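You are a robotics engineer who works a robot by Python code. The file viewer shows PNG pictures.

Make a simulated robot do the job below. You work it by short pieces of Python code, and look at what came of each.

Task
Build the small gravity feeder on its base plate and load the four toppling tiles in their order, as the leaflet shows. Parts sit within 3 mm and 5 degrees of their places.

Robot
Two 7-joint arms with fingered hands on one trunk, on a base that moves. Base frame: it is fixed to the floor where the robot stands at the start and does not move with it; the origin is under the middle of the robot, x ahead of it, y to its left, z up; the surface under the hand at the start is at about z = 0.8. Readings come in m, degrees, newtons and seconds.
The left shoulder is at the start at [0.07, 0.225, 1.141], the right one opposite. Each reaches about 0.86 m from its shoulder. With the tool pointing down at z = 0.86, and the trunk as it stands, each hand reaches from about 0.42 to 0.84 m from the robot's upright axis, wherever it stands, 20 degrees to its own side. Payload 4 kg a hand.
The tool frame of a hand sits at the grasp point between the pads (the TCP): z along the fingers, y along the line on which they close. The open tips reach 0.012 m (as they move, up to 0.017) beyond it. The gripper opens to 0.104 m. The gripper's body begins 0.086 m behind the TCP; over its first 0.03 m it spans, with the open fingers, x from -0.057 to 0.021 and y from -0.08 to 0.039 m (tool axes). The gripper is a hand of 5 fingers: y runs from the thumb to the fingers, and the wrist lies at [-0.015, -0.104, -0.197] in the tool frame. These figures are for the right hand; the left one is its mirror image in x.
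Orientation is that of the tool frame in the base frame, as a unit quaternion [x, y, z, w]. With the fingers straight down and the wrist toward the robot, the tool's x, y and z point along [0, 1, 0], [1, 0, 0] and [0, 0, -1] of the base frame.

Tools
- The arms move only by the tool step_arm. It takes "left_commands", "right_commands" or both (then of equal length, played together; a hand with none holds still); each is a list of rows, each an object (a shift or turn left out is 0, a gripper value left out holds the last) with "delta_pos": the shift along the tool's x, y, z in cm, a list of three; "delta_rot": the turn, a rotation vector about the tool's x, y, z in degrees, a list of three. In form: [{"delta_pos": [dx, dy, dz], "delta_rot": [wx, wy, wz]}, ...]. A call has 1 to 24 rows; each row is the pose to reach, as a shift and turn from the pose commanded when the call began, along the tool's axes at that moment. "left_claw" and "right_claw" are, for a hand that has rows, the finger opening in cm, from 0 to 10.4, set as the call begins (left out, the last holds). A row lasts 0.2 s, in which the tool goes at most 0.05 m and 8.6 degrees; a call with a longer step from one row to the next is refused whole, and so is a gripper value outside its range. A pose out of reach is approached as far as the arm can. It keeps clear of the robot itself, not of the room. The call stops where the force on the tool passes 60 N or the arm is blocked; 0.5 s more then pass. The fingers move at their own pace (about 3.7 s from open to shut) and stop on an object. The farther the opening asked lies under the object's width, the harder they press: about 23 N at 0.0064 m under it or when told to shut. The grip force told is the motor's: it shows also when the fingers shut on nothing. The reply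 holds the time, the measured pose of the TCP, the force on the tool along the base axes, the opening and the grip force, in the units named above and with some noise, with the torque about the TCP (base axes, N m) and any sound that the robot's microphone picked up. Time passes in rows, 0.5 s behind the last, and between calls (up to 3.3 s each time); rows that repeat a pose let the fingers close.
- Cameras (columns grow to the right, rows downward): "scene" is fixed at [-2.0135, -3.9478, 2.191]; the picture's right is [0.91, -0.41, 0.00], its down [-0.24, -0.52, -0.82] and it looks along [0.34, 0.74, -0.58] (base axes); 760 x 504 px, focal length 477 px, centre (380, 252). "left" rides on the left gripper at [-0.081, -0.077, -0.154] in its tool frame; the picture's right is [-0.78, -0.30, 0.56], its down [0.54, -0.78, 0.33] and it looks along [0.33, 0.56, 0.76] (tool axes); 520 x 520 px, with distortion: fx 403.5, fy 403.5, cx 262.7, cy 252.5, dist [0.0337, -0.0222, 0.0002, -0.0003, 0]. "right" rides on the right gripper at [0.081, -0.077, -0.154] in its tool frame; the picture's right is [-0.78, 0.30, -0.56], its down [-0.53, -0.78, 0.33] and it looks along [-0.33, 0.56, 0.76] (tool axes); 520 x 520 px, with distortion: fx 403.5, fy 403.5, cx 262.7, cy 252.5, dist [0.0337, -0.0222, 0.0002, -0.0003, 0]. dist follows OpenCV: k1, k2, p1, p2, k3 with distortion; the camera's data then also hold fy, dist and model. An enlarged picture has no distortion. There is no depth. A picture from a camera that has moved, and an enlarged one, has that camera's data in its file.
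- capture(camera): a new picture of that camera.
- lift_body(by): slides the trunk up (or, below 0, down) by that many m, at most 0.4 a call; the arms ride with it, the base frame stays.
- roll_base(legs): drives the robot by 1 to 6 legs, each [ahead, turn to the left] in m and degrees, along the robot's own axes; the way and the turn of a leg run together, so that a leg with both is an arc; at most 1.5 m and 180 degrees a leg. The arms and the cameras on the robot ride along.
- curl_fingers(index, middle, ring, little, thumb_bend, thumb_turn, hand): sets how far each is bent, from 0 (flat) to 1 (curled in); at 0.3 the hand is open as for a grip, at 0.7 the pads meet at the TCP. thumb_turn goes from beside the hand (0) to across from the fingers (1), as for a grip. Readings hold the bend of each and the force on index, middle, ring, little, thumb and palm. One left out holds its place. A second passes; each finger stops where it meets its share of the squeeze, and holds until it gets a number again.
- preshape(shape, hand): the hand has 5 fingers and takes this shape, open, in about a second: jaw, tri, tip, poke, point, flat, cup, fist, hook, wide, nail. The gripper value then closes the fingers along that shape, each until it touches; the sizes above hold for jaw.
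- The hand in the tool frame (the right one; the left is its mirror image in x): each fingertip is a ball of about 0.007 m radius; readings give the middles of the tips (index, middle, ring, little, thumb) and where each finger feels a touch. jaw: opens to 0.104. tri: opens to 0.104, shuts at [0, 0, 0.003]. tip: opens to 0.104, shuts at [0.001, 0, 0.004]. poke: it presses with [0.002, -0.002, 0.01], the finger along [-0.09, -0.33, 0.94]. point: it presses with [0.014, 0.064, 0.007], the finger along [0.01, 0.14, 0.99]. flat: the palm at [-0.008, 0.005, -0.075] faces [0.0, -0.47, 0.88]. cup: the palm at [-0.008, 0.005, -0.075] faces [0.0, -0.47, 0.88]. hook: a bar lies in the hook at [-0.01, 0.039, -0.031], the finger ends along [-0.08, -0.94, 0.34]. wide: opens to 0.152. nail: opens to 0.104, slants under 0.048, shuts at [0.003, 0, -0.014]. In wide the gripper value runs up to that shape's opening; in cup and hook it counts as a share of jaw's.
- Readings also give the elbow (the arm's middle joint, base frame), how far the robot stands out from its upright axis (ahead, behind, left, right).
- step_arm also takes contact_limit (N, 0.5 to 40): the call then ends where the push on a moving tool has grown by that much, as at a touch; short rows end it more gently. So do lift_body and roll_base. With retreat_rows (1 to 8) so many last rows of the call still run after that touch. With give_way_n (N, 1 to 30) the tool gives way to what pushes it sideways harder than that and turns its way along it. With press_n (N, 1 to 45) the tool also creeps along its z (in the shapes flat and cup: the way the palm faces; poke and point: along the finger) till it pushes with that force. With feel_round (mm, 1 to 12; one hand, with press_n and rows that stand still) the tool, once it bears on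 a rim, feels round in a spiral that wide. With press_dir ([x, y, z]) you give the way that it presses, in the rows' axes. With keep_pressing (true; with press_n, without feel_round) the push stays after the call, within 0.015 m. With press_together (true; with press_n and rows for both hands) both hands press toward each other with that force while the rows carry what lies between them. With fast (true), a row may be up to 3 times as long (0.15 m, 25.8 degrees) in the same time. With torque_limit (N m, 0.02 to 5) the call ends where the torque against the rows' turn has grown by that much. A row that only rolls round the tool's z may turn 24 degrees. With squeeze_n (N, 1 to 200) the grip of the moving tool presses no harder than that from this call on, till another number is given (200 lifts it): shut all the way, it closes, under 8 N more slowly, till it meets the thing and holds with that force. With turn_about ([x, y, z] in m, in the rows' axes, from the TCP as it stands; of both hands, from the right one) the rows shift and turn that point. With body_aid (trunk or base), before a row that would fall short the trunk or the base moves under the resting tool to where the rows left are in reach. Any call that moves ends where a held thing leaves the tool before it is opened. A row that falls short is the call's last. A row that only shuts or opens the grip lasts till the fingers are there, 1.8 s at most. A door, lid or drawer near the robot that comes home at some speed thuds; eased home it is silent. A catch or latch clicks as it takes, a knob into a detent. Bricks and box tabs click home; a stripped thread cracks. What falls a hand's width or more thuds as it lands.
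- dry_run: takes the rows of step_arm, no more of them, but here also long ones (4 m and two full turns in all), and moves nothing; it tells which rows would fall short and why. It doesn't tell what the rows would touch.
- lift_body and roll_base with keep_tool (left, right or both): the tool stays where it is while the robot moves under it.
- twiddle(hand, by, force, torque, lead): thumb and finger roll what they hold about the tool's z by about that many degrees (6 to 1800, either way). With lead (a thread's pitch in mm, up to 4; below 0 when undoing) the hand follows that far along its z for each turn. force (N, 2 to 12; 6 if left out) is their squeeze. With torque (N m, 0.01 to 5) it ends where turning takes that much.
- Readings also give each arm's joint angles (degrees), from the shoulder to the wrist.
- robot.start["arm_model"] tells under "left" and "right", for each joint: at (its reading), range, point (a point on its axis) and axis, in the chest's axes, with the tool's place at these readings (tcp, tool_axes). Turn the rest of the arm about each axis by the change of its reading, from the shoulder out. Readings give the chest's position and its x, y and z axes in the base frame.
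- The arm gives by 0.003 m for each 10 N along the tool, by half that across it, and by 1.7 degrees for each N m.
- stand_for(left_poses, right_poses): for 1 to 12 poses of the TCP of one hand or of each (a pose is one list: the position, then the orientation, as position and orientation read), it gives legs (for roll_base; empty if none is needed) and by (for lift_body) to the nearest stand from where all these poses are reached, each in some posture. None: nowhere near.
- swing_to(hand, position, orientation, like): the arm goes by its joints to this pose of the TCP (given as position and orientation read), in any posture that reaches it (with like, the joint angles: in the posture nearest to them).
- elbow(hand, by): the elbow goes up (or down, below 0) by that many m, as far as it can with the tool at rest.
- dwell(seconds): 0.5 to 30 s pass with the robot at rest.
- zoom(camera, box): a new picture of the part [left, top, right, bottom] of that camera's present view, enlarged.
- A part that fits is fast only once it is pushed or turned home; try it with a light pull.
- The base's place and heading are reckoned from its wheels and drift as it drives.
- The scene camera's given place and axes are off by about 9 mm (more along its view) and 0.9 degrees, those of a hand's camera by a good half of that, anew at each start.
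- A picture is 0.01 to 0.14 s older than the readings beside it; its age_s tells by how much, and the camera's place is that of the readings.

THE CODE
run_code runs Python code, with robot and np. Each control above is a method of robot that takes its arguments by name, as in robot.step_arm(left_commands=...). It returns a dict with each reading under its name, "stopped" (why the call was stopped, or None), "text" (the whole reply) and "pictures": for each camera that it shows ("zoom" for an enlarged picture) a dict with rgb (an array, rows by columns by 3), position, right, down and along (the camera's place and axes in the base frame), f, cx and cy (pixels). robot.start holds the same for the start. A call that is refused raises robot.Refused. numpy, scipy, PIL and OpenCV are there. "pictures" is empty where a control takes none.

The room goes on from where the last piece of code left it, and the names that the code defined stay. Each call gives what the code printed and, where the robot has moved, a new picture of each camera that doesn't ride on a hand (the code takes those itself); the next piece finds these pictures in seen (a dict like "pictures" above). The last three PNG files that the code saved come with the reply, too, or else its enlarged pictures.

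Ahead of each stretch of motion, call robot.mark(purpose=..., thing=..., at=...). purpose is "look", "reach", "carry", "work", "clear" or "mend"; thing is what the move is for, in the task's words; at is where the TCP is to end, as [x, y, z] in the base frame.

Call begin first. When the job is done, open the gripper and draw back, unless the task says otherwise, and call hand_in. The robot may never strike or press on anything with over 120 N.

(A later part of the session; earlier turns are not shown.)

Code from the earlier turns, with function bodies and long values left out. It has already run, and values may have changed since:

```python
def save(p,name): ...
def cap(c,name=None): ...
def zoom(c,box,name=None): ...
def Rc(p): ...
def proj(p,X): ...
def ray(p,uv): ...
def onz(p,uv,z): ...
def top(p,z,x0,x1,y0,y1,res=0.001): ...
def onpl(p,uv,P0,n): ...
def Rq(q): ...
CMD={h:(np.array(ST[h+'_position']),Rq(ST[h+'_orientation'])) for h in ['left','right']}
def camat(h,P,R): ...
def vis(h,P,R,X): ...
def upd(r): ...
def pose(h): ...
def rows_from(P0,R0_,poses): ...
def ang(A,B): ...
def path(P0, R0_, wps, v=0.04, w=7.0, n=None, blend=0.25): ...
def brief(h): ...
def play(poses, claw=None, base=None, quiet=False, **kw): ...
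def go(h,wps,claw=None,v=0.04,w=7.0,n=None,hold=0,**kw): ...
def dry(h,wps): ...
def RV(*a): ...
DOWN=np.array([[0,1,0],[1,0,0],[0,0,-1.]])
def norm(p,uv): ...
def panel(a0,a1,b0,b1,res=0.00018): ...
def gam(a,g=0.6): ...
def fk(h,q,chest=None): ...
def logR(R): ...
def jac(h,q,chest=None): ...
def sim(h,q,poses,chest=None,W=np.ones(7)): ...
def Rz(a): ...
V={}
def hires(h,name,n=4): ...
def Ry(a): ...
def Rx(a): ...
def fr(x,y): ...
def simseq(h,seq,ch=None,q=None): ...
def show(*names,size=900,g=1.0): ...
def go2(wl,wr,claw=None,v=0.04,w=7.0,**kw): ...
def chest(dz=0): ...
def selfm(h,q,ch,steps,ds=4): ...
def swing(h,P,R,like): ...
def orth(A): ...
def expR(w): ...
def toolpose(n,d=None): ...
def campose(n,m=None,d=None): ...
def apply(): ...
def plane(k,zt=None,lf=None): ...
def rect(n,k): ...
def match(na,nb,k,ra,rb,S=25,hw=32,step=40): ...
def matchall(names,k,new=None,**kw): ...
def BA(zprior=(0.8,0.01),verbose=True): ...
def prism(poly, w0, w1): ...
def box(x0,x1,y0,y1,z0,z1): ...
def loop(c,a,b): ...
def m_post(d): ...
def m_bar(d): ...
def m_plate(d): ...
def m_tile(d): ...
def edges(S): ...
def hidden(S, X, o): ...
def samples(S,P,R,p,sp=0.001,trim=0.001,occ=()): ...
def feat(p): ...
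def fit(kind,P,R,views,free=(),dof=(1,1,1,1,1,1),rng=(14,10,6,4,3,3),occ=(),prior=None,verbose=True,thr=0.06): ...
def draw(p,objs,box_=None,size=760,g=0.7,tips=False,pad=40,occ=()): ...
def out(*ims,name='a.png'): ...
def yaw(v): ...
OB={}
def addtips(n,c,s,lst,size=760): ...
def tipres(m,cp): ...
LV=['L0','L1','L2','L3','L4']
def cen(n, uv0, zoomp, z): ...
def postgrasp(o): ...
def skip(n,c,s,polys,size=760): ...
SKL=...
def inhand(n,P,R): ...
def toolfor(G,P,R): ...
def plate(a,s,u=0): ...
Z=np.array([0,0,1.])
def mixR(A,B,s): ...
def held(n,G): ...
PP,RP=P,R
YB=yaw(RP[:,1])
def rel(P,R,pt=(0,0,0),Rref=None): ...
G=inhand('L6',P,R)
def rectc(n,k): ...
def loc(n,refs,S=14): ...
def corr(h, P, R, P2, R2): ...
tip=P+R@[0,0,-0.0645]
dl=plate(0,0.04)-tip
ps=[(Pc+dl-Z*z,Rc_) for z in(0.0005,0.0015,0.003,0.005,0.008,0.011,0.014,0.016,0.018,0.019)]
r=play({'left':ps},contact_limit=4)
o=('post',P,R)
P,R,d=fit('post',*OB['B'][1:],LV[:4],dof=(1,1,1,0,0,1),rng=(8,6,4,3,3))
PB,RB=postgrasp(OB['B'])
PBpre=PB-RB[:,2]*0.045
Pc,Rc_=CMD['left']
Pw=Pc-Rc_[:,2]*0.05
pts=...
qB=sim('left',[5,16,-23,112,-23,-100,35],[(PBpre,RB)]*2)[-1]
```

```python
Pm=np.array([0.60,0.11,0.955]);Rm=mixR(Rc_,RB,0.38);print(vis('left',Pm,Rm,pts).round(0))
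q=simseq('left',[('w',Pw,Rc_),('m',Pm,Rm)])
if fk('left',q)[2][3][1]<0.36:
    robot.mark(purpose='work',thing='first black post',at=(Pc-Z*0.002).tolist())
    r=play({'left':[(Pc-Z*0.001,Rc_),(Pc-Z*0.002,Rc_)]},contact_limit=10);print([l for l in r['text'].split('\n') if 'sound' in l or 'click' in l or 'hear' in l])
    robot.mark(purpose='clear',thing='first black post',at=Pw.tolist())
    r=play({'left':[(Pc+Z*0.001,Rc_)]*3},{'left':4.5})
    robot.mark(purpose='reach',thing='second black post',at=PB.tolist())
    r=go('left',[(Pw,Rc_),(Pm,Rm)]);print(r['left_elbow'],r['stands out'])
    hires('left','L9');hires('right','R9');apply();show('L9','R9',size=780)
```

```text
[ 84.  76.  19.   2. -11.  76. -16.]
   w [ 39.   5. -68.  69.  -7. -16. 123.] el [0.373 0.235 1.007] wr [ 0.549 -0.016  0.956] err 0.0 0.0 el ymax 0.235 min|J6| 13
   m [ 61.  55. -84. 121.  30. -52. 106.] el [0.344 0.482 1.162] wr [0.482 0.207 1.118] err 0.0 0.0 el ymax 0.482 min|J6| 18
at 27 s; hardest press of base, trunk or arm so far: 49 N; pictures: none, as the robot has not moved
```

```python
def posture(h,P,R,q0,ey):
    q=sim(h,q0,path(*fk(h,q0)[:2],[(P,R)]))[-1][0]
    L=selfm(h,q,None,22,6);L=[o for o in L if o[2]<1e-4]
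    return min(L,key=lambda o:abs(o[1][1]-ey)+0.1*o[1][2])
def jpath(h,q0,q1,n=7):
    for s in np.linspace(0,1,n):
        P,R,pts=fk(h,np.array(q0)+(np.array(q1)-q0)*s);print('   ',P.round(3),'z',R[:,2].round(2),'el',pts[3].round(3),'wr',pts[5].round(3))
om=posture('left',Pm,Rm,qB[0],0.27);print(om)
qw=simseq('left',[('w',Pw,Rc_)]);jpath('left',qw,om[0]);print();jpath('left',om[0],qB[0]);simseq('left',[('pre',PBpre,RB),('B',PB,RB)],q=om[0])
```

```text
(array([  9.5293,   8.3545,  -8.7942, 120.705 ,  19.7738, -83.6146,  42.2617]), array([0.2342, 0.2701, 0.941 ]), np.float64(2.9893669801409083e-16), np.float64(5.3209474437921134e-06))
   w [ 39.   5. -68.  69.  -7. -16. 123.] el [0.373 0.235 1.007] wr [ 0.549 -0.016  0.956] err 0.0 0.0 el ymax 0.235 min|J6| 13
    [ 0.67  -0.194  0.894] z [ 0.08 -0.92 -0.39] el [0.373 0.235 1.007] wr [ 0.549 -0.016  0.956]
    [ 0.684 -0.165  0.918] z [ 0.19 -0.88 -0.44] el [0.354 0.24  0.992] wr [ 0.544 -0.006  0.989]
    [ 0.691 -0.122  0.935] z [ 0.24 -0.83 -0.51] el [0.332 0.245 0.978] wr [0.541 0.019 1.022]
    [ 0.688 -0.069  0.945] z [ 0.25 -0.77 -0.59] el [0.31  0.251 0.966] wr [0.537 0.057 1.052]
    [ 0.672 -0.011  0.95 ] z [ 0.21 -0.7  -0.68] el [0.286 0.257 0.956] wr [0.528 0.105 1.077]
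    [0.642 0.05  0.953] z [ 0.15 -0.63 -0.76] el [0.26  0.263 0.947] wr [0.51  0.156 1.099]
    [0.6   0.11  0.955] z [ 0.07 -0.55 -0.83] el [0.234 0.27  0.941] wr [0.482 0.208 1.118]

    [0.6   0.11  0.955] z [ 0.07 -0.55 -0.83] el [0.234 0.27  0.941] wr [0.482 0.208 1.118]
    [0.596 0.131 0.926] z [ 0.04 -0.41 -0.91] el [0.233 0.275 0.941] wr [0.484 0.199 1.107]
    [0.59  0.155 0.901] z [-0.   -0.26 -0.97] el [0.231 0.28  0.942] wr [0.486 0.191 1.096]
    [0.582 0.181 0.882] z [-0.04 -0.11 -0.99] el [0.23  0.285 0.943] wr [0.486 0.183 1.084]
    [0.573 0.208 0.868] z [-0.08  0.05 -1.  ] el [0.228 0.291 0.943] wr [0.486 0.175 1.072]
    [0.562 0.235 0.86 ] z [-0.12  0.2  -0.97] el [0.227 0.296 0.944] wr [0.485 0.168 1.059]
    [0.552 0.26  0.857] z [-0.16  0.34 -0.93] el [0.225 0.301 0.945] wr [0.484 0.161 1.045]
   pre [  11.   20.  -30.  112.  -19. -104.   41.] el [0.239 0.331 0.957] wr [0.484 0.161 1.045] err 0.0 0.0 el ymax 0.331 min|J6| 84
   B [  7.  22. -29. 108. -19. -96.  45.] el [0.217 0.34  0.955] wr [0.476 0.176 1.004] err 0.0 0.0 el ymax 0.34 min|J6| 96
at 27 s; hardest press of base, trunk or arm so far: 49 N; pictures: none, as the robot has not moved
```

```python
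def extra(r):
    base=('t:','left_','right_','trunk','robot x','stands','chest','left joints','right joints','hardest press','stops so')
    print([l for l in r['text'].split('\n') if not l.startswith(base)])
robot.mark(purpose='work',thing='first black post',at=(Pc-Z*0.002).tolist())
r=play({'left':[(Pc-Z*0.001,Rc_),(Pc-Z*0.002,Rc_)]},contact_limit=10);extra(r)
robot.mark(purpose='clear',thing='first black post',at=Pw.tolist())
r=play({'left':[(Pc+Z*0.001,Rc_)]*3},{'left':4.5});extra(r)
if r['left_width']>0.03:
    r=go('left',[(Pw,Rc_)],v=0.025);extra(r)
    robot.mark(purpose='reach',thing='second black post',at=PB.tolist())
    r=swing('left',Pm,Rm,om[0]);extra(r)
hires('left','L9');hires('right','R9');apply();show('L9','R9',size=780)
```

```text
left t 27.9 P [ 0.6742 -0.2397  0.8743] q [0.565, 0.612, -0.37, 0.412] F [0.3, -0.5, 5.0] T [-0.02, -0.02, -0.02] w 0.0147 g 23.0 ff [9.7, 12.1, 0.0, 0.0, 20.9, 0.0] J [38.2, -5.2, -65.9, 55.5, -16.7, -11.3, 127.2] stop None
[]
left t 29.0 P [ 0.6745 -0.2396  0.8741] q [0.564, 0.615, -0.369, 0.41] F [0.4, 0.5, -0.1] T [0.0, 0.01, 0.0] w 0.0403 g 0.0 ff [0.0, 0.1, 0.0, 0.0, 0.1, 0.0] J [38.4, -5.0, -66.4, 55.9, -16.1, -11.8, 127.2] stop None
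[]
left t 30.3 P [ 0.6698 -0.194   0.8932] q [0.564, 0.615, -0.37, 0.409] F [-0.1, 0.1, 0.7] T [0.02, -0.01, 0.01] w 0.0453 g 0.1 ff [0.0, 0.0, 0.0, 0.0, 0.1, 0.0] J [40.8, 5.6, -71.7, 69.4, -11.8, -16.6, 130.7] stop None
[]
left t 32.6 P [0.6004 0.1094 0.9543] q [0.592, 0.752, -0.202, 0.205] F [0.2, -0.7, -0.3] T [-0.01, -0.02, 0.03] w 0.0454 g 0.1 ff [0.0, 0.0, 0.0, 0.0, 0.0, 0.1] J [10.2, 12.5, -11.5, 120.8, 21.6, -82.1, 46.3] stop None
elbow [0.2358, 0.2917, 0.9446]
[]
at 33 s; hardest press of base, trunk or arm so far: 49 N; pictures: scene, a.png
```

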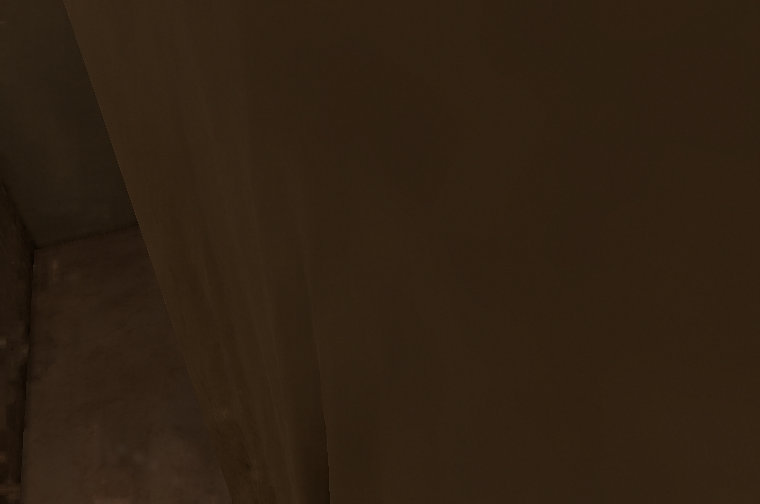

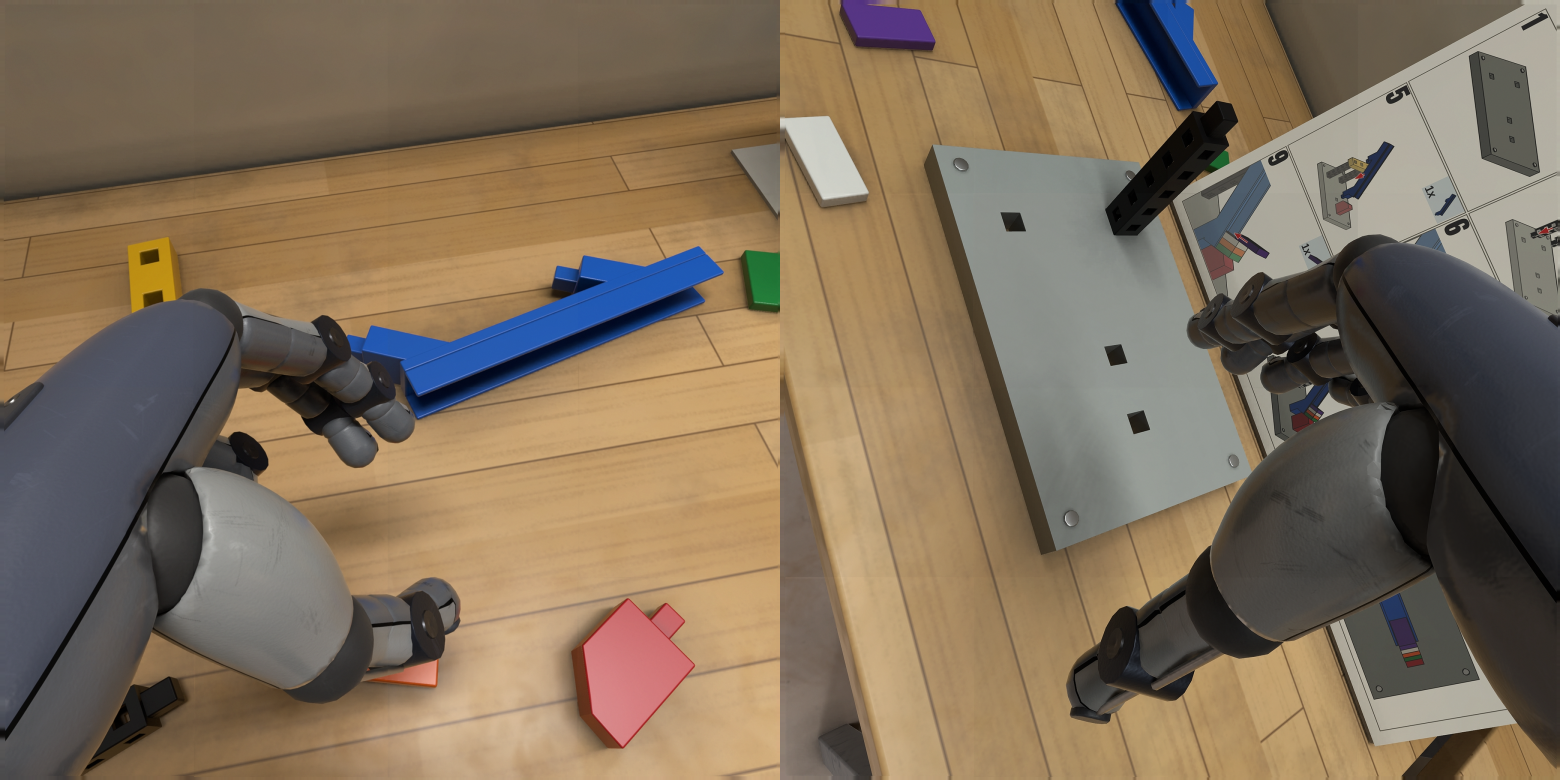

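```python
r=swing('left',PBpre,RB,qB[0]);extra(r);print(r['stands out'])
hires('left','L10');loc('L10',['L0','L2','L4'])
out(draw('L10',[OB['B']],box_=(1040,1300,600),tips=True))
```

```text
left t 34.3 P [0.5513 0.2607 0.8572] q [0.522, 0.831, 0.102, -0.16] F [-0.1, -0.2, 0.1] T [0.0, 0.0, -0.02] w 0.0454 g 0.0 ff [0.0, 0.1, 0.0, 0.0, 0.0, 0.1] J [7.8, 13.7, -22.8, 111.7, -25.4, -100.5, 33.9] stop None
elbow [0.2211, 0.297, 0.9431]
[]
[0.538, 0.27, 0.363, 0.611]
L10  L0t:51 L2t:40 L4t:23 med 0.56 dev [ 0.3 -0.7 -0.9 -1.3  0.4  0.6]
at 34 s; hardest press of base, trunk or arm so far: 49 N; pictures: scene, a.png
```

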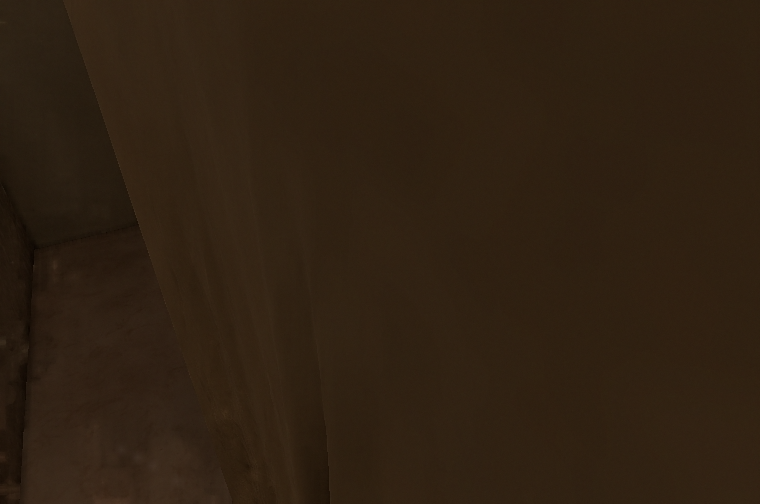

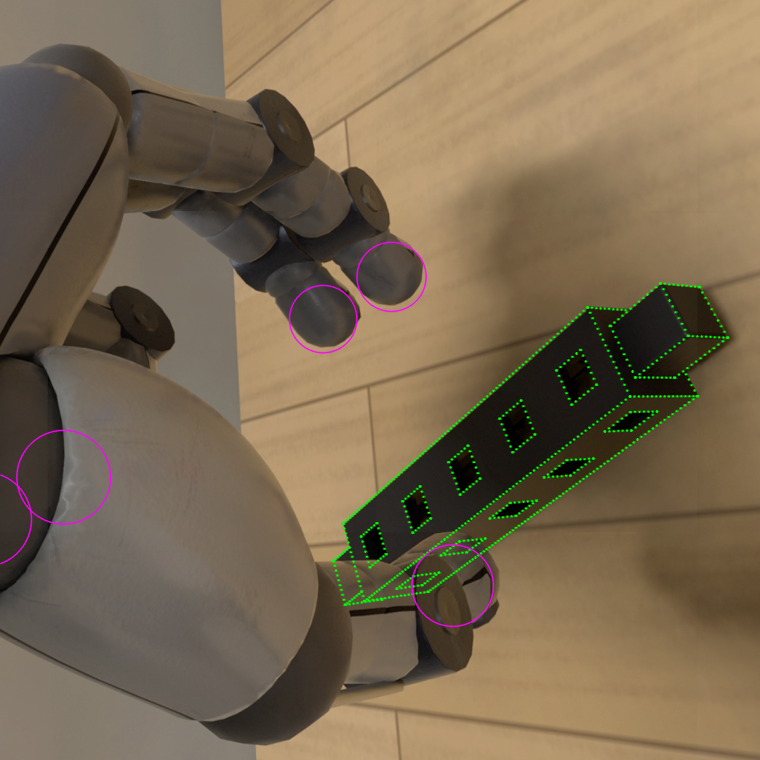

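```python
PB=PB+RB[:,1]*0.001
r=go('left',[(PB,RB)],claw=3.6,v=0.015);print(r['left_elbow'])
if not r['stopped'] and r['left_elbow'][1]<0.335:
    r=play({'left':[(PB,RB)]*1},{'left':0});print(r['left_elbow'],r['left_touch'])
hires('left','L11');V['L11']['skip']=SKL;loc('L11',['L10'])
P,R,_=fit('post',*OB['B'][1:],['L11'],rng=(12,8,6,4,3,3));G=inhand('L11',P,R);print(G)
out(draw('L11',[('post',P,R)],box_=(1040,1300,600),tips=True,size=600))
Pt,Rt=toolfor(G,plate(0,-0.04,0.0645+0.008),Rz(YB));print(Pt)
wp=[(PB+[0,-0.008,0.04],RB),(PB+[0.015,-0.07,0.10],mixR(RB,Rt,0.2)),(Pt+[-0.01,0.07,0.04],mixR(RB,Rt,0.92)),(Pt+[0,0.01,0.02],Rt),(Pt,Rt)]
simseq('left',[('w',)+w for w in wp])
```

```text
left t 35.6 P [0.5459 0.276  0.815 ] q [0.522, 0.832, 0.101, -0.16] F [-0.9, 0.1, 1.7] T [0.01, -0.06, -0.01] w 0.035 g 0.1 ff [2.1, 0.1, 0.0, 0.0, 0.0, 0.0] J [3.9, 15.2, -21.6, 107.9, -24.9, -93.3, 37.2] stop None
[0.1998, 0.305, 0.9437]
left t 37.3 P [0.5456 0.2762 0.8145] q [0.522, 0.832, 0.101, -0.16] F [0.9, -0.7, 0.9] T [-0.02, -0.01, 0.0] w 0.015 g 16.6 ff [13.3, 9.0, 0.0, 0.0, 20.8, 0.0] J [3.8, 15.3, -21.6, 107.9, -24.9, -93.2, 37.2] stop None
[0.2029, 0.3051, 0.9417] [[-0.009, 0.0104, 0.0049], [0.0093, 0.009, 0.003], None, None, [0.0001, -0.0109, 0.0011]]
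L11  L10t:65 med 0.65 dev [-0.5  0.2  1.2  0.8  0.1 -1.6]
post n 340 med 0.49 P [0.5417 0.2828 0.8102] {}
(array([ 0.0047, -0.0004,  0.0079]), array([[ 0.0023,  0.3708, -0.9287],
       [ 0.9999,  0.012 ,  0.0072],
       [ 0.0138, -0.9286, -0.3708]]))
[ 0.5934 -0.2478  0.9004]
   w [   6.   15.  -22.  113.  -25. -100.   34.] el [0.215 0.3   0.942] wr [0.477 0.168 1.044] err 0.0 0.0 el ymax 0.304 min|J6| 95
   w [  10.    9.  -16.  122.  -13. -103.   32.] el [0.236 0.268 0.94 ] wr [0.471 0.171 1.117] err 0.0 0.0 el ymax 0.298 min|J6| 101
   w [  1. -18. -27.  99.   9. -45.  46.] el [0.185 0.114 0.948] wr [ 0.459 -0.012  1.024] err 0.0 0.0 el ymax 0.263 min|J6| 45
   w [  5. -20. -30.  83.  16. -29.  45.] el [0.206 0.101 0.956] wr [ 0.471 -0.06   0.979] err 0.0 0.0 el ymax 0.112 min|J6| 29
   w [  6. -20. -30.  78.  17. -24.  44.] el [0.211 0.1   0.957] wr [ 0.471 -0.07   0.959] err 0.0 0.0 el ymax 0.101 min|J6| 24
at 37 s; hardest press of base, trunk or arm so far: 49 N; pictures: scene, a.png
```

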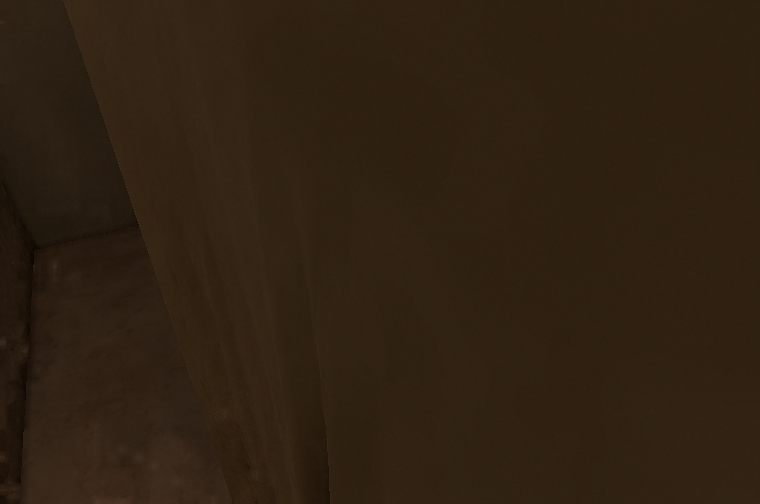

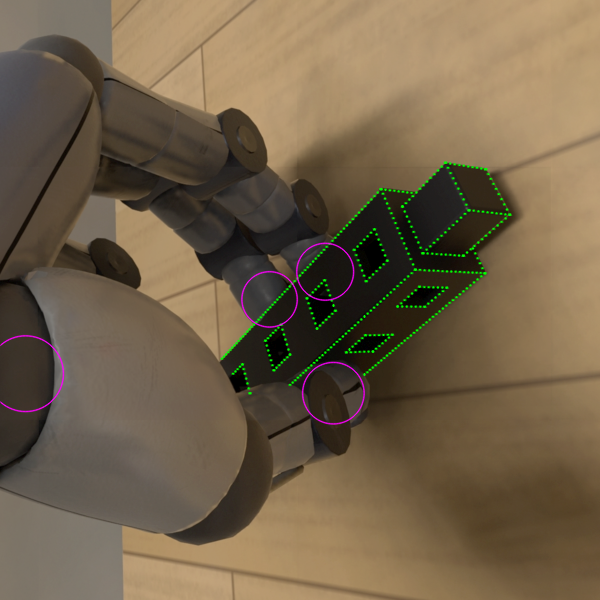

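```python
robot.mark(purpose='carry',thing='second black post',at=(Pt-0.023*Z).tolist())
Pt=Pt-Z*0.002;wp[-1]=(Pt,Rt);wp[-2]=(Pt+[0,0.002,0.02],Rt)
r=go('left',wp,v=0.038);print(r['left_elbow'],r['left_touch'],Pt)
hires('left','L12');hires('right','R12');V['L12']['skip']=SKL
loc('L12',['L6','R3']);loc('R12',['R5','R6'])
P,R,_=fit('post',*held('L12',G),['L12','R12'],rng=(12,8,6,4,3,3));rel(P,R,(0,0,-0.0645));o=('post',P,R);G=inhand('L12',P,R)
out(draw('L12',[o,OB['plate']],box_=(1250,1300,600),size=600),draw('R12',[o,OB['plate']],box_=(780,400,280),size=600))
```

```text
left t 41.6 P [ 0.593  -0.2465  0.8993] q [0.558, 0.612, -0.374, 0.417] F [-0.4, 0.4, -0.3] T [-0.02, -0.01, 0.01] w 0.0138 g 16.2 ff [7.2, 7.4, 0.0, 0.0, 14.7, 0.1] J [21.2, -4.4, -55.6, 77.7, -10.7, -22.6, 103.1] stop None
[0.2871, 0.1846, 0.9594] [[-0.0083, 0.0096, 0.0043], [0.0084, 0.009, 0.003], None, None, [-0.0008, -0.0108, 0.0032]] [ 0.5934 -0.2478  0.8984]
L12  L6t:22 R3t:20 L6l:174 R3l:128 med 0.46 dev [-0.1 -1.4  0.3 -0.7  1.3  1.8]
R12  R5t:55 R6t:37 R5l:52 R6l:53 med 0.34 dev [-1.  -0.1 -0.3  1.  -0.4  0.9]
post n 926 med 0.86 P [ 0.5928 -0.2532  0.8926] {}
in plate (a,s,u) mm [ -0.02 -39.97   7.47] rot deg [-0.13 -0.75 -0.26]
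at 42 s; hardest press of base, trunk or arm so far: 49 N; pictures: scene, a.png
```

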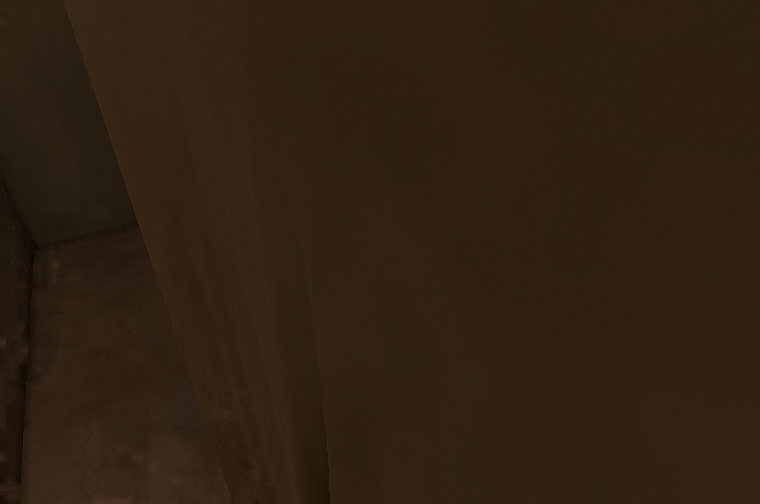

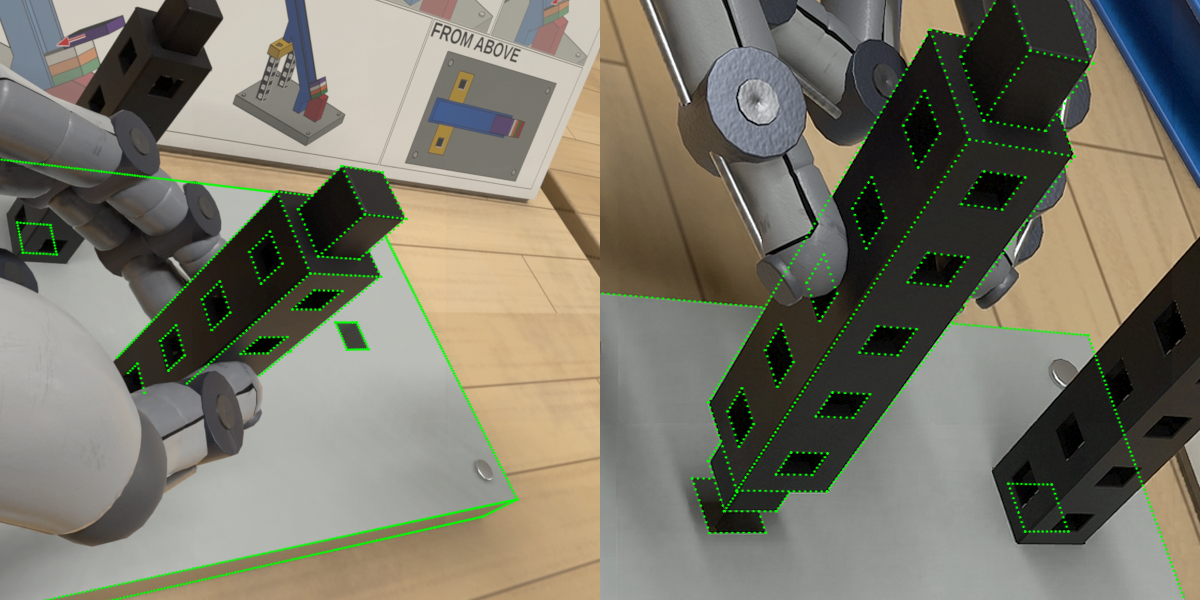

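```python
Pc,Rc_=corr('left',P,R,plate(0,-0.04,0.0645+0.00747),Rz(YB))
ps=[(Pc-Z*z,Rc_) for z in(0.002,0.005,0.0075,0.010,0.014,0.018,0.021,0.023,0.0245)]
r=play({'left':ps},contact_limit=4);extra(r);print(Pc)
hires('left','L13');hires('right','R13');V['L13']['skip']=SKL
loc('L13',['L6','L12']);loc('R13',['R5','R6'])
P,R,_=fit('post',*held('L13',G),['L13','R13'],rng=(10,8,6,4,3,3),occ=[OB['plate']]);rel(P,R,(0,0,-0.05));o=('post',P,R)
out(draw('R13',[o,OB['plate']],box_=(780,420,280),size=600))
```

```text
left t 43.2 P [ 0.5939 -0.2479  0.8907] q [0.557, 0.615, -0.375, 0.413] F [0.1, 0.3, -0.1] T [0.02, 0.01, 0.01] w 0.014 g 21.9 ff [10.2, 9.8, 0.0, 0.0, 19.9, 0.0] J [24.0, -3.0, -59.8, 76.2, -14.9, -22.7, 112.2] stop stopped in row 5 (left hand): the force on the tool changed by as much as was asked; the commanded pose now lies on the row's line, as far along as the tool got
["stopped in row 5 (left hand): the force on the tool changed by as much as was asked; the commanded pose now lies on the row's line, as far along as the tool got"]
[ 0.5943 -0.248   0.8984]
L13  L6t:29 L12t:50 L6l:164 L12l:211 med 0.4 dev [ 0.2 -0.3  0.6  1.2  0.7  2.3]
R13  R5t:68 R6t:47 R5l:53 R6l:54 med 0.35 dev [-0.8 -0.1 -0.6 -1.2 -1.2  0.8]
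post n 901 med 0.86 P [ 0.5939 -0.2535  0.8843] {}
in plate (a,s,u) mm [ -0.46 -39.54  13.74] rot deg [ 0.72 -0.21  0.4 ]
at 43 s; hardest press of base, trunk or arm so far: 49 N; pictures: scene, a.png
```

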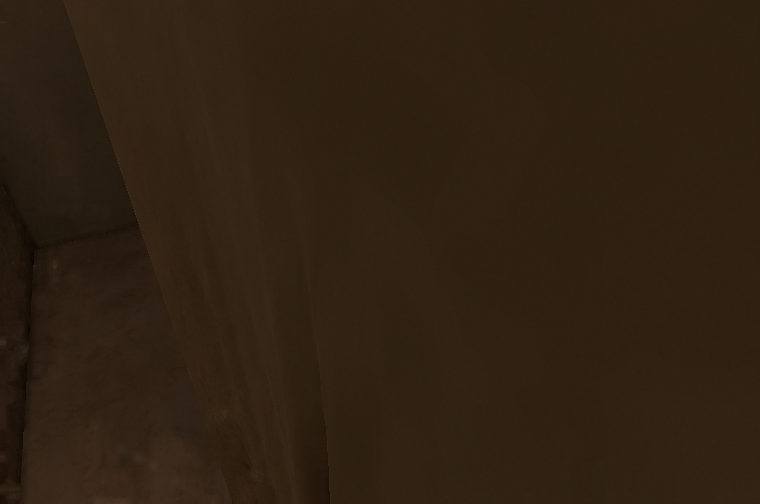

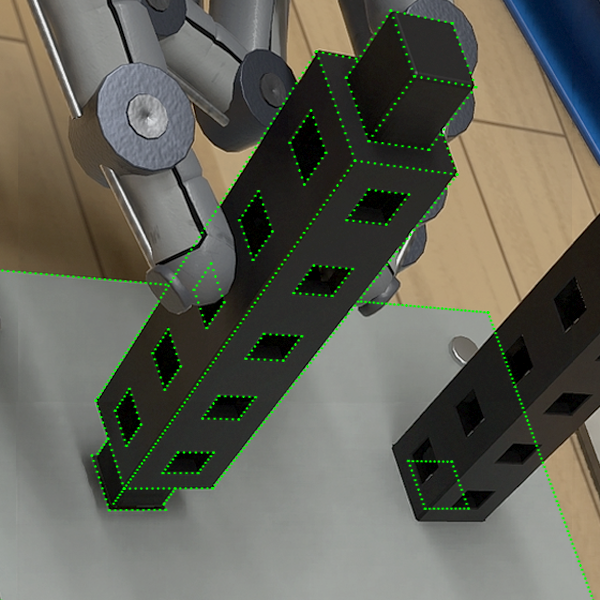

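```python
CMD['left']=(np.r_[Pc[:2],pose('left')[0][2]],Rc_)
tip=P+R@[0,0,-0.0645];dl=plate(0,-0.04)-tip;dl[2]=0;print(dl)
Pc,Rc_=CMD['left'];Pc=Pc+dl*1.1
ps=[(Pc-Z*z,Rc_) for z in(0.0,0.0007,0.002,0.005,0.009,0.012,0.0145,0.0165)]
r=play({'left':ps},contact_limit=5);extra(r);print(Pc)
hires('left','L13');hires('right','R13');V['L13']['skip']=SKL
loc('L13',['L6','L12']);loc('R13',['R5','R6'])
P,R,_=fit('post',*held('L13',G),['L13','R13'],rng=(10,8,6,4,3,3),occ=[OB['plate']]);rel(P,R,(0,0,-0.05));o=('post',P,R)
out(draw('R13',[o,OB['plate']],box_=(780,420,280),size=600))
```

```text
[-0.0005 -0.0007  0.    ]
left t 45.3 P [ 0.5943 -0.249   0.8774] q [0.554, 0.615, -0.377, 0.417] F [1.5, 0.9, 3.4] T [0.03, -0.06, -0.03] w 0.0144 g 19.7 ff [8.2, 7.8, 0.1, 0.0, 15.2, 0.1] J [27.6, -1.5, -66.4, 73.2, -25.0, -22.0, 129.3] stop None
[]
[ 0.5938 -0.2488  0.8907]
L13  L6t:25 L12t:36 L6l:151 L12l:190 med 0.33 dev [-0.8  0.2 -0.2  3.6  1.2  2.4]
R13  R5t:58 R6t:37 R5l:53 R6l:54 med 0.34 dev [-0.9 -0.1 -0.4  0.9 -0.9  1.1]
post n 888 med 0.8 P [ 0.5934 -0.2545  0.8708] {}
in plate (a,s,u) mm [  0.56 -40.53   0.19] rot deg [0.5  0.24 0.55]
at 45 s; hardest press of base, trunk or arm so far: 49 N; pictures: scene, a.png
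```

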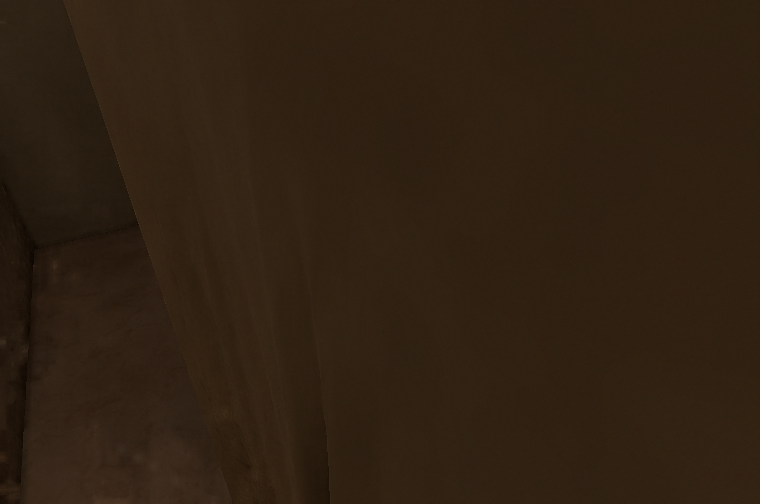

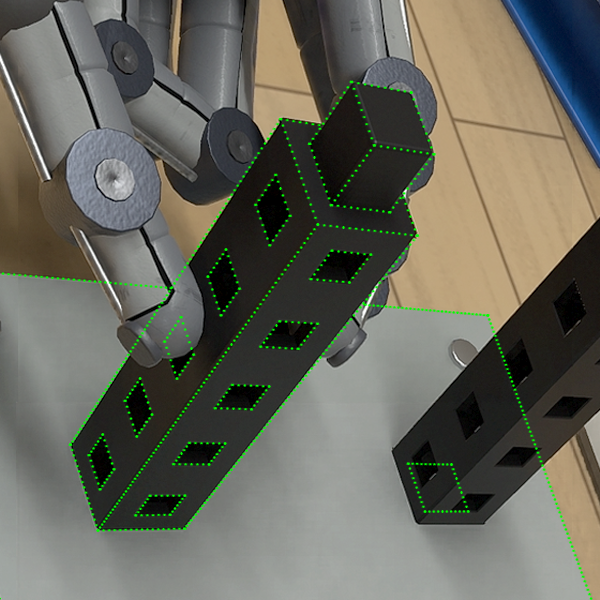

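```python
OB['B']=o
P,R,d=fit('bar',*OB['Y'][1:],LV+['L5'],dof=(1,1,1,0,0,1),rng=(8,6,4,3,3));OB['Y']=('bar',P,R);ay=yaw(R[:,1]);print(ay)
RY=Rz(ay-90)@DOWN@Ry(25);PY=np.r_[(P-R[:,1]*0.008+RY[:,1]*0.001)[:2],0.816];PYpre=PY-RY[:,2]*0.045
Pc,Rc_=pose('left')[0],CMD['left'][1];Pw=Pc-Rc_[:,2]*0.06
qw=simseq('left',[('w',Pw,Rc_)])
q=sim('left',[50,20,-20,45,60,-60,-80],[(PYpre,RY)]*4)[-1][0]
for o in selfm('left',q,None,4,15):print(o[0].round(0),o[1].round(3),round(o[2],4))
oY=posture('left',PYpre,RY,q,0.30);print(oY);jpath('left',qw,oY[0],9)
Gy=(RY.T@(P-PY),RY.T@R)
Pt,Rt=toolfor(Gy,plate(0,0,0.1+0.0147+0.01+0.006),RP)
wp=[(PY,RY),(PY+[-0.01,-0.005,0.04],RY),(PY+[-0.06,-0.10,0.12],RY),(Pt+[0.01,0.07,0.03],Rt),(Pt+[0,0.002,0.015],Rt),(Pt,Rt)]
simseq('left',[('w',)+w for w in wp],q=oY[0])
```

```text
bar n 2331 med 0.32 P [0.8084 0.2612 0.8102] {}
10.84884430729487
   w [ 29.   9. -69.  87. -17. -26. 128.] el [0.327 0.261 0.979] wr [ 0.466 -0.017  0.96 ] err 0.0 0.0 el ymax 0.261 min|J6| 23
[ 56.  35. -63.  53.  98. -46. -90.] [0.397 0.401 1.112] 0.0
[ 52.  33. -52.  53.  90. -50. -90.] [0.392 0.392 1.095] 0.0
[ 48.  30. -42.  53.  82. -55. -90.] [0.388 0.38  1.078] 0.0
[ 45.  26. -31.  53.  73. -59. -91.] [0.385 0.364 1.063] 0.0
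[ 42.  18. -10.  53.  56. -68. -96.] [0.384 0.324 1.04 ] 0.0
[ 41.  13.  -0.  53.  48. -72. -99.] [0.387 0.301 1.033] 0.0
[  42.    8.    9.   53.   39.  -76. -103.] [0.391 0.277 1.031] 0.0
[  43.    4.   19.   53.   30.  -79. -108.] [0.397 0.254 1.033] 0.0
(array([ 41.2773,  13.1042,  -0.4474,  53.3262,  47.6994, -72.2337, -99.405 ]), array([0.3866, 0.301 , 1.0332]), np.float64(3.3306690738754696e-16), np.float64(3.590973886710066e-05))
    [ 0.589 -0.194  0.9  ] z [ 0.09 -0.92 -0.37] el [0.327 0.261 0.979] wr [ 0.466 -0.017  0.96 ]
    [ 0.665 -0.128  0.879] z [ 0.23 -0.74 -0.63] el [0.337 0.265 0.985] wr [0.52  0.014 0.973]
    [ 0.721 -0.052  0.861] z [ 0.28 -0.49 -0.83] el [0.346 0.269 0.992] wr [0.568 0.052 0.987]
    [0.755 0.026 0.847] z [ 0.25 -0.23 -0.94] el [0.354 0.274 0.998] wr [0.609 0.096 1.002]
    [0.771 0.097 0.839] z [ 0.18 -0.02 -0.98] el [0.362 0.279 1.005] wr [0.641 0.145 1.015]
    [0.775 0.157 0.835] z [ 0.13  0.13 -0.98] el [0.369 0.284 1.012] wr [0.666 0.195 1.027]
    [0.776 0.203 0.837] z [ 0.15  0.2  -0.97] el [0.375 0.29  1.019] wr [0.683 0.247 1.036]
    [0.777 0.235 0.843] z [ 0.25  0.19 -0.95] el [0.381 0.295 1.026] wr [0.692 0.297 1.041]
    [0.782 0.255 0.857] z [ 0.42  0.08 -0.91] el [0.387 0.301 1.033] wr [0.694 0.345 1.042]
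   w [  48.   12.   -0.   34.   49.  -64. -110.] el [0.413 0.294 1.06 ] wr [0.713 0.348 1.001] err 0.0 0.0 el ymax 0.299 min|J6| 64
   w [  43.   13.   -1.   50.   48.  -71. -101.] el [0.395 0.299 1.041] wr [0.703 0.343 1.041] err 0.0 0.0 el ymax 0.299 min|J6| 66
   w [ 35.   8.  -6.  81.  40. -83. -78.] el [0.365 0.268 1.006] wr [0.653 0.248 1.121] err 0.0 0.0 el ymax 0.297 min|J6| 72
   w [ 35. -23. -32.  81.  14. -80. -52.] el [0.345 0.089 1.025] wr [ 0.557 -0.084  1.172] err 0.0 0.0 el ymax 0.264 min|J6| 80
   w [ 43. -23. -45.  69.  19. -69. -39.] el [0.374 0.084 1.054] wr [ 0.547 -0.152  1.157] err 0.0 0.0 el ymax 0.087 min|J6| 69
   w [ 42. -23. -46.  67.  18. -67. -39.] el [0.37  0.084 1.05 ] wr [ 0.547 -0.154  1.142] err 0.0 0.0 el ymax 0.084 min|J6| 67
at 45 s; hardest press of base, trunk or arm so far: 49 N; pictures: none, as the robot has not moved
```

```python
PYh=np.array([0.75,0.235,0.945]);Pw2=Pw+[0,0.02,0.03]
qw=simseq('left',[('w',Pw,Rc_),('w',Pw2,Rc_)])
oY=posture('left',PYh,RY,oY[0],0.31);jpath('left',qw,oY[0],9);simseq('left',[('pre',PYpre,RY),('Y',PY,RY)],q=oY[0])
zmin=min(fk('left',qw+(oY[0]-qw)*s)[0][2] for s in np.linspace(0,1,20));print(zmin)
if zmin>0.895:
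    robot.mark(purpose='clear',thing='second black post',at=Pw2.tolist())
    r=play({'left':[(np.r_[CMD['left'][0][:2],Pc[2]-0.0005],Rc_)]*3},{'left':4.5});extra(r)
    if r['left_width']>0.03:
        r=go('left',[(Pw,Rc_),(Pw2,Rc_)],v=0.03,claw=5.0);extra(r)
        robot.mark(purpose='reach',thing='yellow crossbar',at=PY.tolist())
        r=swing('left',PYh,RY,oY[0]);extra(r)
    hires('left','L14');hires('right','R14');loc('L14',['L0','L2','L4']);loc('R14',['R5','R6'])
    out(draw('L14',[OB['Y']],box_=(1040,1040,1040),tips=True),draw('R14',[OB['A'],OB['B']],box_=(900,420,400)))
```

```text
w [ 29.   9. -69.  87. -17. -26. 128.] el [0.327 0.261 0.979] wr [ 0.466 -0.017  0.96 ] err 0.0 0.0 el ymax 0.261 min|J6| 23
   w [ 32.  14. -70.  94. -12. -31. 127.] el [0.339 0.287 0.991] wr [0.466 0.003 0.99 ] err 0.0 0.0 el ymax 0.287 min|J6| 29
    [ 0.589 -0.174  0.93 ] z [ 0.09 -0.92 -0.37] el [0.339 0.287 0.991] wr [0.466 0.003 0.99 ]
    [ 0.653 -0.12   0.921] z [ 0.21 -0.77 -0.61] el [0.345 0.29  0.995] wr [0.51  0.027 1.011]
    [ 0.699 -0.058  0.913] z [ 0.26 -0.55 -0.79] el [0.349 0.293 0.999] wr [0.549 0.058 1.032]
    [0.729 0.007 0.907] z [ 0.25 -0.32 -0.91] el [0.354 0.297 1.004] wr [0.583 0.094 1.053]
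    [0.744 0.067 0.905] z [ 0.2  -0.12 -0.97] el [0.358 0.301 1.008] wr [0.612 0.134 1.073]
    [0.749 0.122 0.908] z [ 0.16  0.04 -0.99] el [0.362 0.305 1.012] wr [0.634 0.179 1.091]
    [0.75  0.168 0.916] z [ 0.18  0.13 -0.97] el [0.365 0.31  1.016] wr [0.65  0.226 1.107]
    [0.75  0.206 0.928] z [ 0.27  0.15 -0.95] el [0.368 0.314 1.02 ] wr [0.659 0.275 1.12 ]
    [0.75  0.235 0.945] z [ 0.42  0.08 -0.91] el [0.37  0.319 1.024] wr [0.662 0.324 1.13 ]
   pre [ 41.  15.  -4.  53.  51. -71. -98.] el [0.385 0.31  1.035] wr [0.694 0.345 1.042] err 0.0 0.0 el ymax 0.319 min|J6| 71
   Y [  48.   13.   -4.   34.   53.  -63. -109.] el [0.412 0.299 1.061] wr [0.713 0.348 1.001] err 0.0 0.0 el ymax 0.308 min|J6| 63
0.9050271927324058
left t 46.4 P [ 0.5944 -0.2484  0.8779] q [0.554, 0.615, -0.377, 0.416] F [-0.1, 0.0, -0.2] T [0.03, 0.01, 0.0] w 0.0412 g 0.1 ff [0.0, 0.1, 0.1, 0.0, 0.1, 0.0] J [27.8, -1.3, -66.6, 73.6, -24.3, -22.4, 129.0] stop None
[]
left t 48.1 P [ 0.5887 -0.1738  0.9289] q [0.554, 0.616, -0.376, 0.415] F [-0.5, 0.8, 0.2] T [-0.01, -0.02, -0.01] w 0.0493 g 0.1 ff [0.0, 0.1, 0.1, 0.0, 0.0, 0.0] J [32.1, 14.1, -69.7, 94.6, -12.2, -30.8, 126.6] stop None
[]
left t 52.6 P [0.7506 0.2357 0.9441] q [0.972, 0.094, 0.215, -0.02] F [1.1, 0.2, -0.2] T [-0.02, 0.03, 0.0] w 0.0493 g 0.0 ff [0.0, 0.0, 0.0, 0.1, 0.1, 0.0] J [37.9, 17.8, -5.4, 76.5, 50.6, -82.5, -81.8] stop None
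elbow [0.3677, 0.3228, 1.0246]
[]
L14  L0t:123 L2t:96 L4t:52 med 0.33 dev [-0.4  0.3  0.4 -0.6 -1.2 -1.1]
R14  R5t:61 R6t:36 R5l:52 R6l:53 med 0.36 dev [-1.  -0.  -0.2  1.1 -0.6  0.8]
at 53 s; hardest press of base, trunk or arm so far: 49 N; pictures: scene, a.png
```

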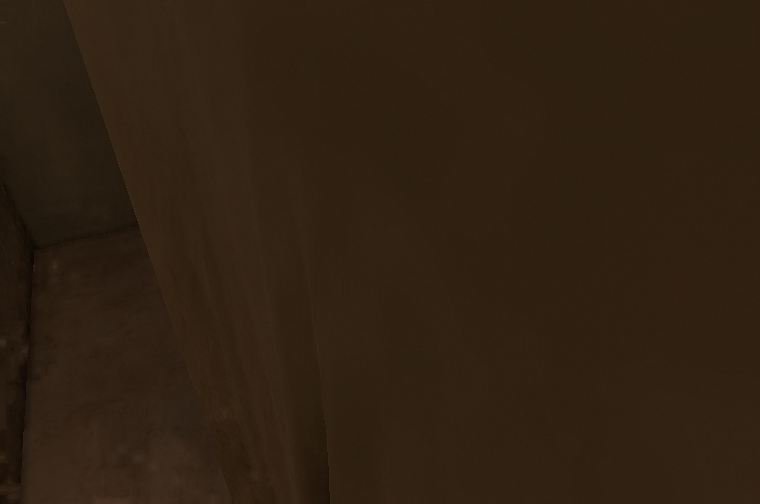

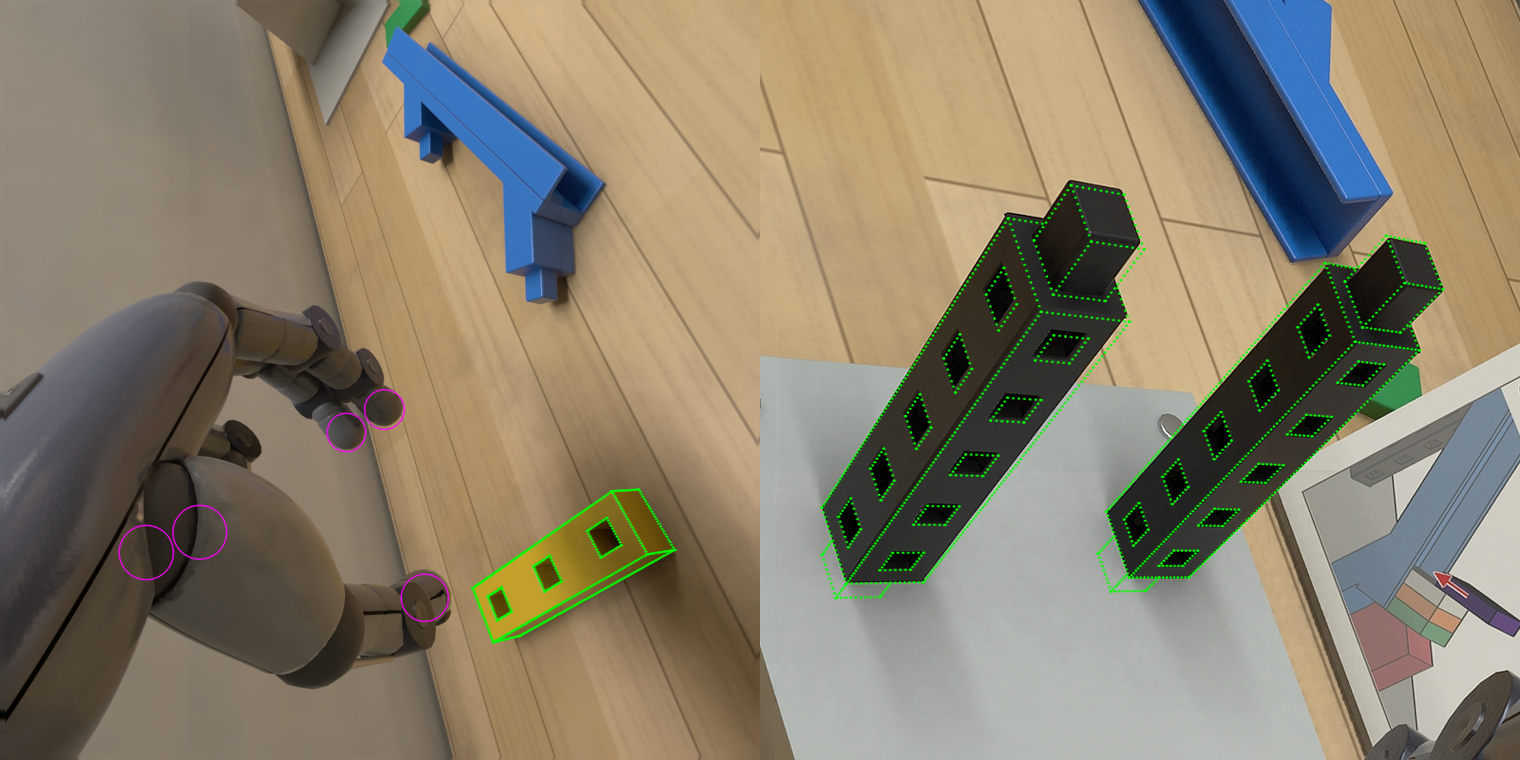

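```python
for k,s in(('A',0.04),('B',-0.04)):
    P,R,_=fit('post',plate(0,s,0.05),Rz(YB),['R14'],dof=(1,1,0,0,0,1),rng=(8,6,4,3,3),occ=[OB['plate']]);rel(P,R,(0,0,0.0647));OB[k]=('post',P,R)
r=go('left',[(PYpre,RY),(PY,RY)],v=0.022,claw=4.6);print(r['left_elbow']);extra(r)
if not r['stopped']:
    r=play({'left':[(PY,RY)]*1},{'left':0});print(r['left_elbow'],r['left_touch'],r['chest position'])
hires('left','L15');loc('L15',['L14','L2','L4'])
out(draw('L15',[OB['Y']],box_=(1040,1300,600),tips=True))
```

```text
post n 545 med 0.54 P [ 0.6733 -0.2464  0.8706] {}
in plate (a,s,u) mm [ -0.06  39.98 114.7 ] rot deg [0.   0.   0.07]
post n 545 med 0.66 P [ 0.5935 -0.2537  0.8706] {}
in plate (a,s,u) mm [  0.27 -40.17 114.7 ] rot deg [ 0.   0.  -0.8]
left t 54.8 P [0.7998 0.2582 0.8169] q [0.972, 0.094, 0.216, -0.019] F [0.4, -0.6, 1.1] T [-0.02, -0.02, 0.0] w 0.0455 g 0.0 ff [1.1, 0.0, 0.0, 0.1, 0.0, 0.1] J [47.7, 13.7, -5.6, 34.8, 54.7, -63.0, -108.3] stop None
[0.4095, 0.303, 1.0582]
[]
left t 56.5 P [0.7998 0.2584 0.8169] q [0.972, 0.095, 0.216, -0.019] F [0.8, -0.4, 3.2] T [-0.02, -0.01, -0.01] w 0.0225 g 23.2 ff [13.1, 10.6, 0.0, 0.0, 21.9, 0.1] J [47.6, 13.7, -5.7, 35.0, 54.6, -63.0, -108.2] stop None
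[0.4095, 0.303, 1.0582] [[-0.0089, 0.0137, 0.0052], [0.0086, 0.0127, 0.0035], None, None, [0.0001, -0.0172, 0.0033]] [0.0895, 0.001, 1.2616]
L15  L14t:86 L2t:59 L4t:26 med 0.41 dev [ 0.8  0.6 -0.5  0.4  1.7 -1.2]
at 57 s; hardest press of base, trunk or arm so far: 49 N; pictures: scene, a.png
```

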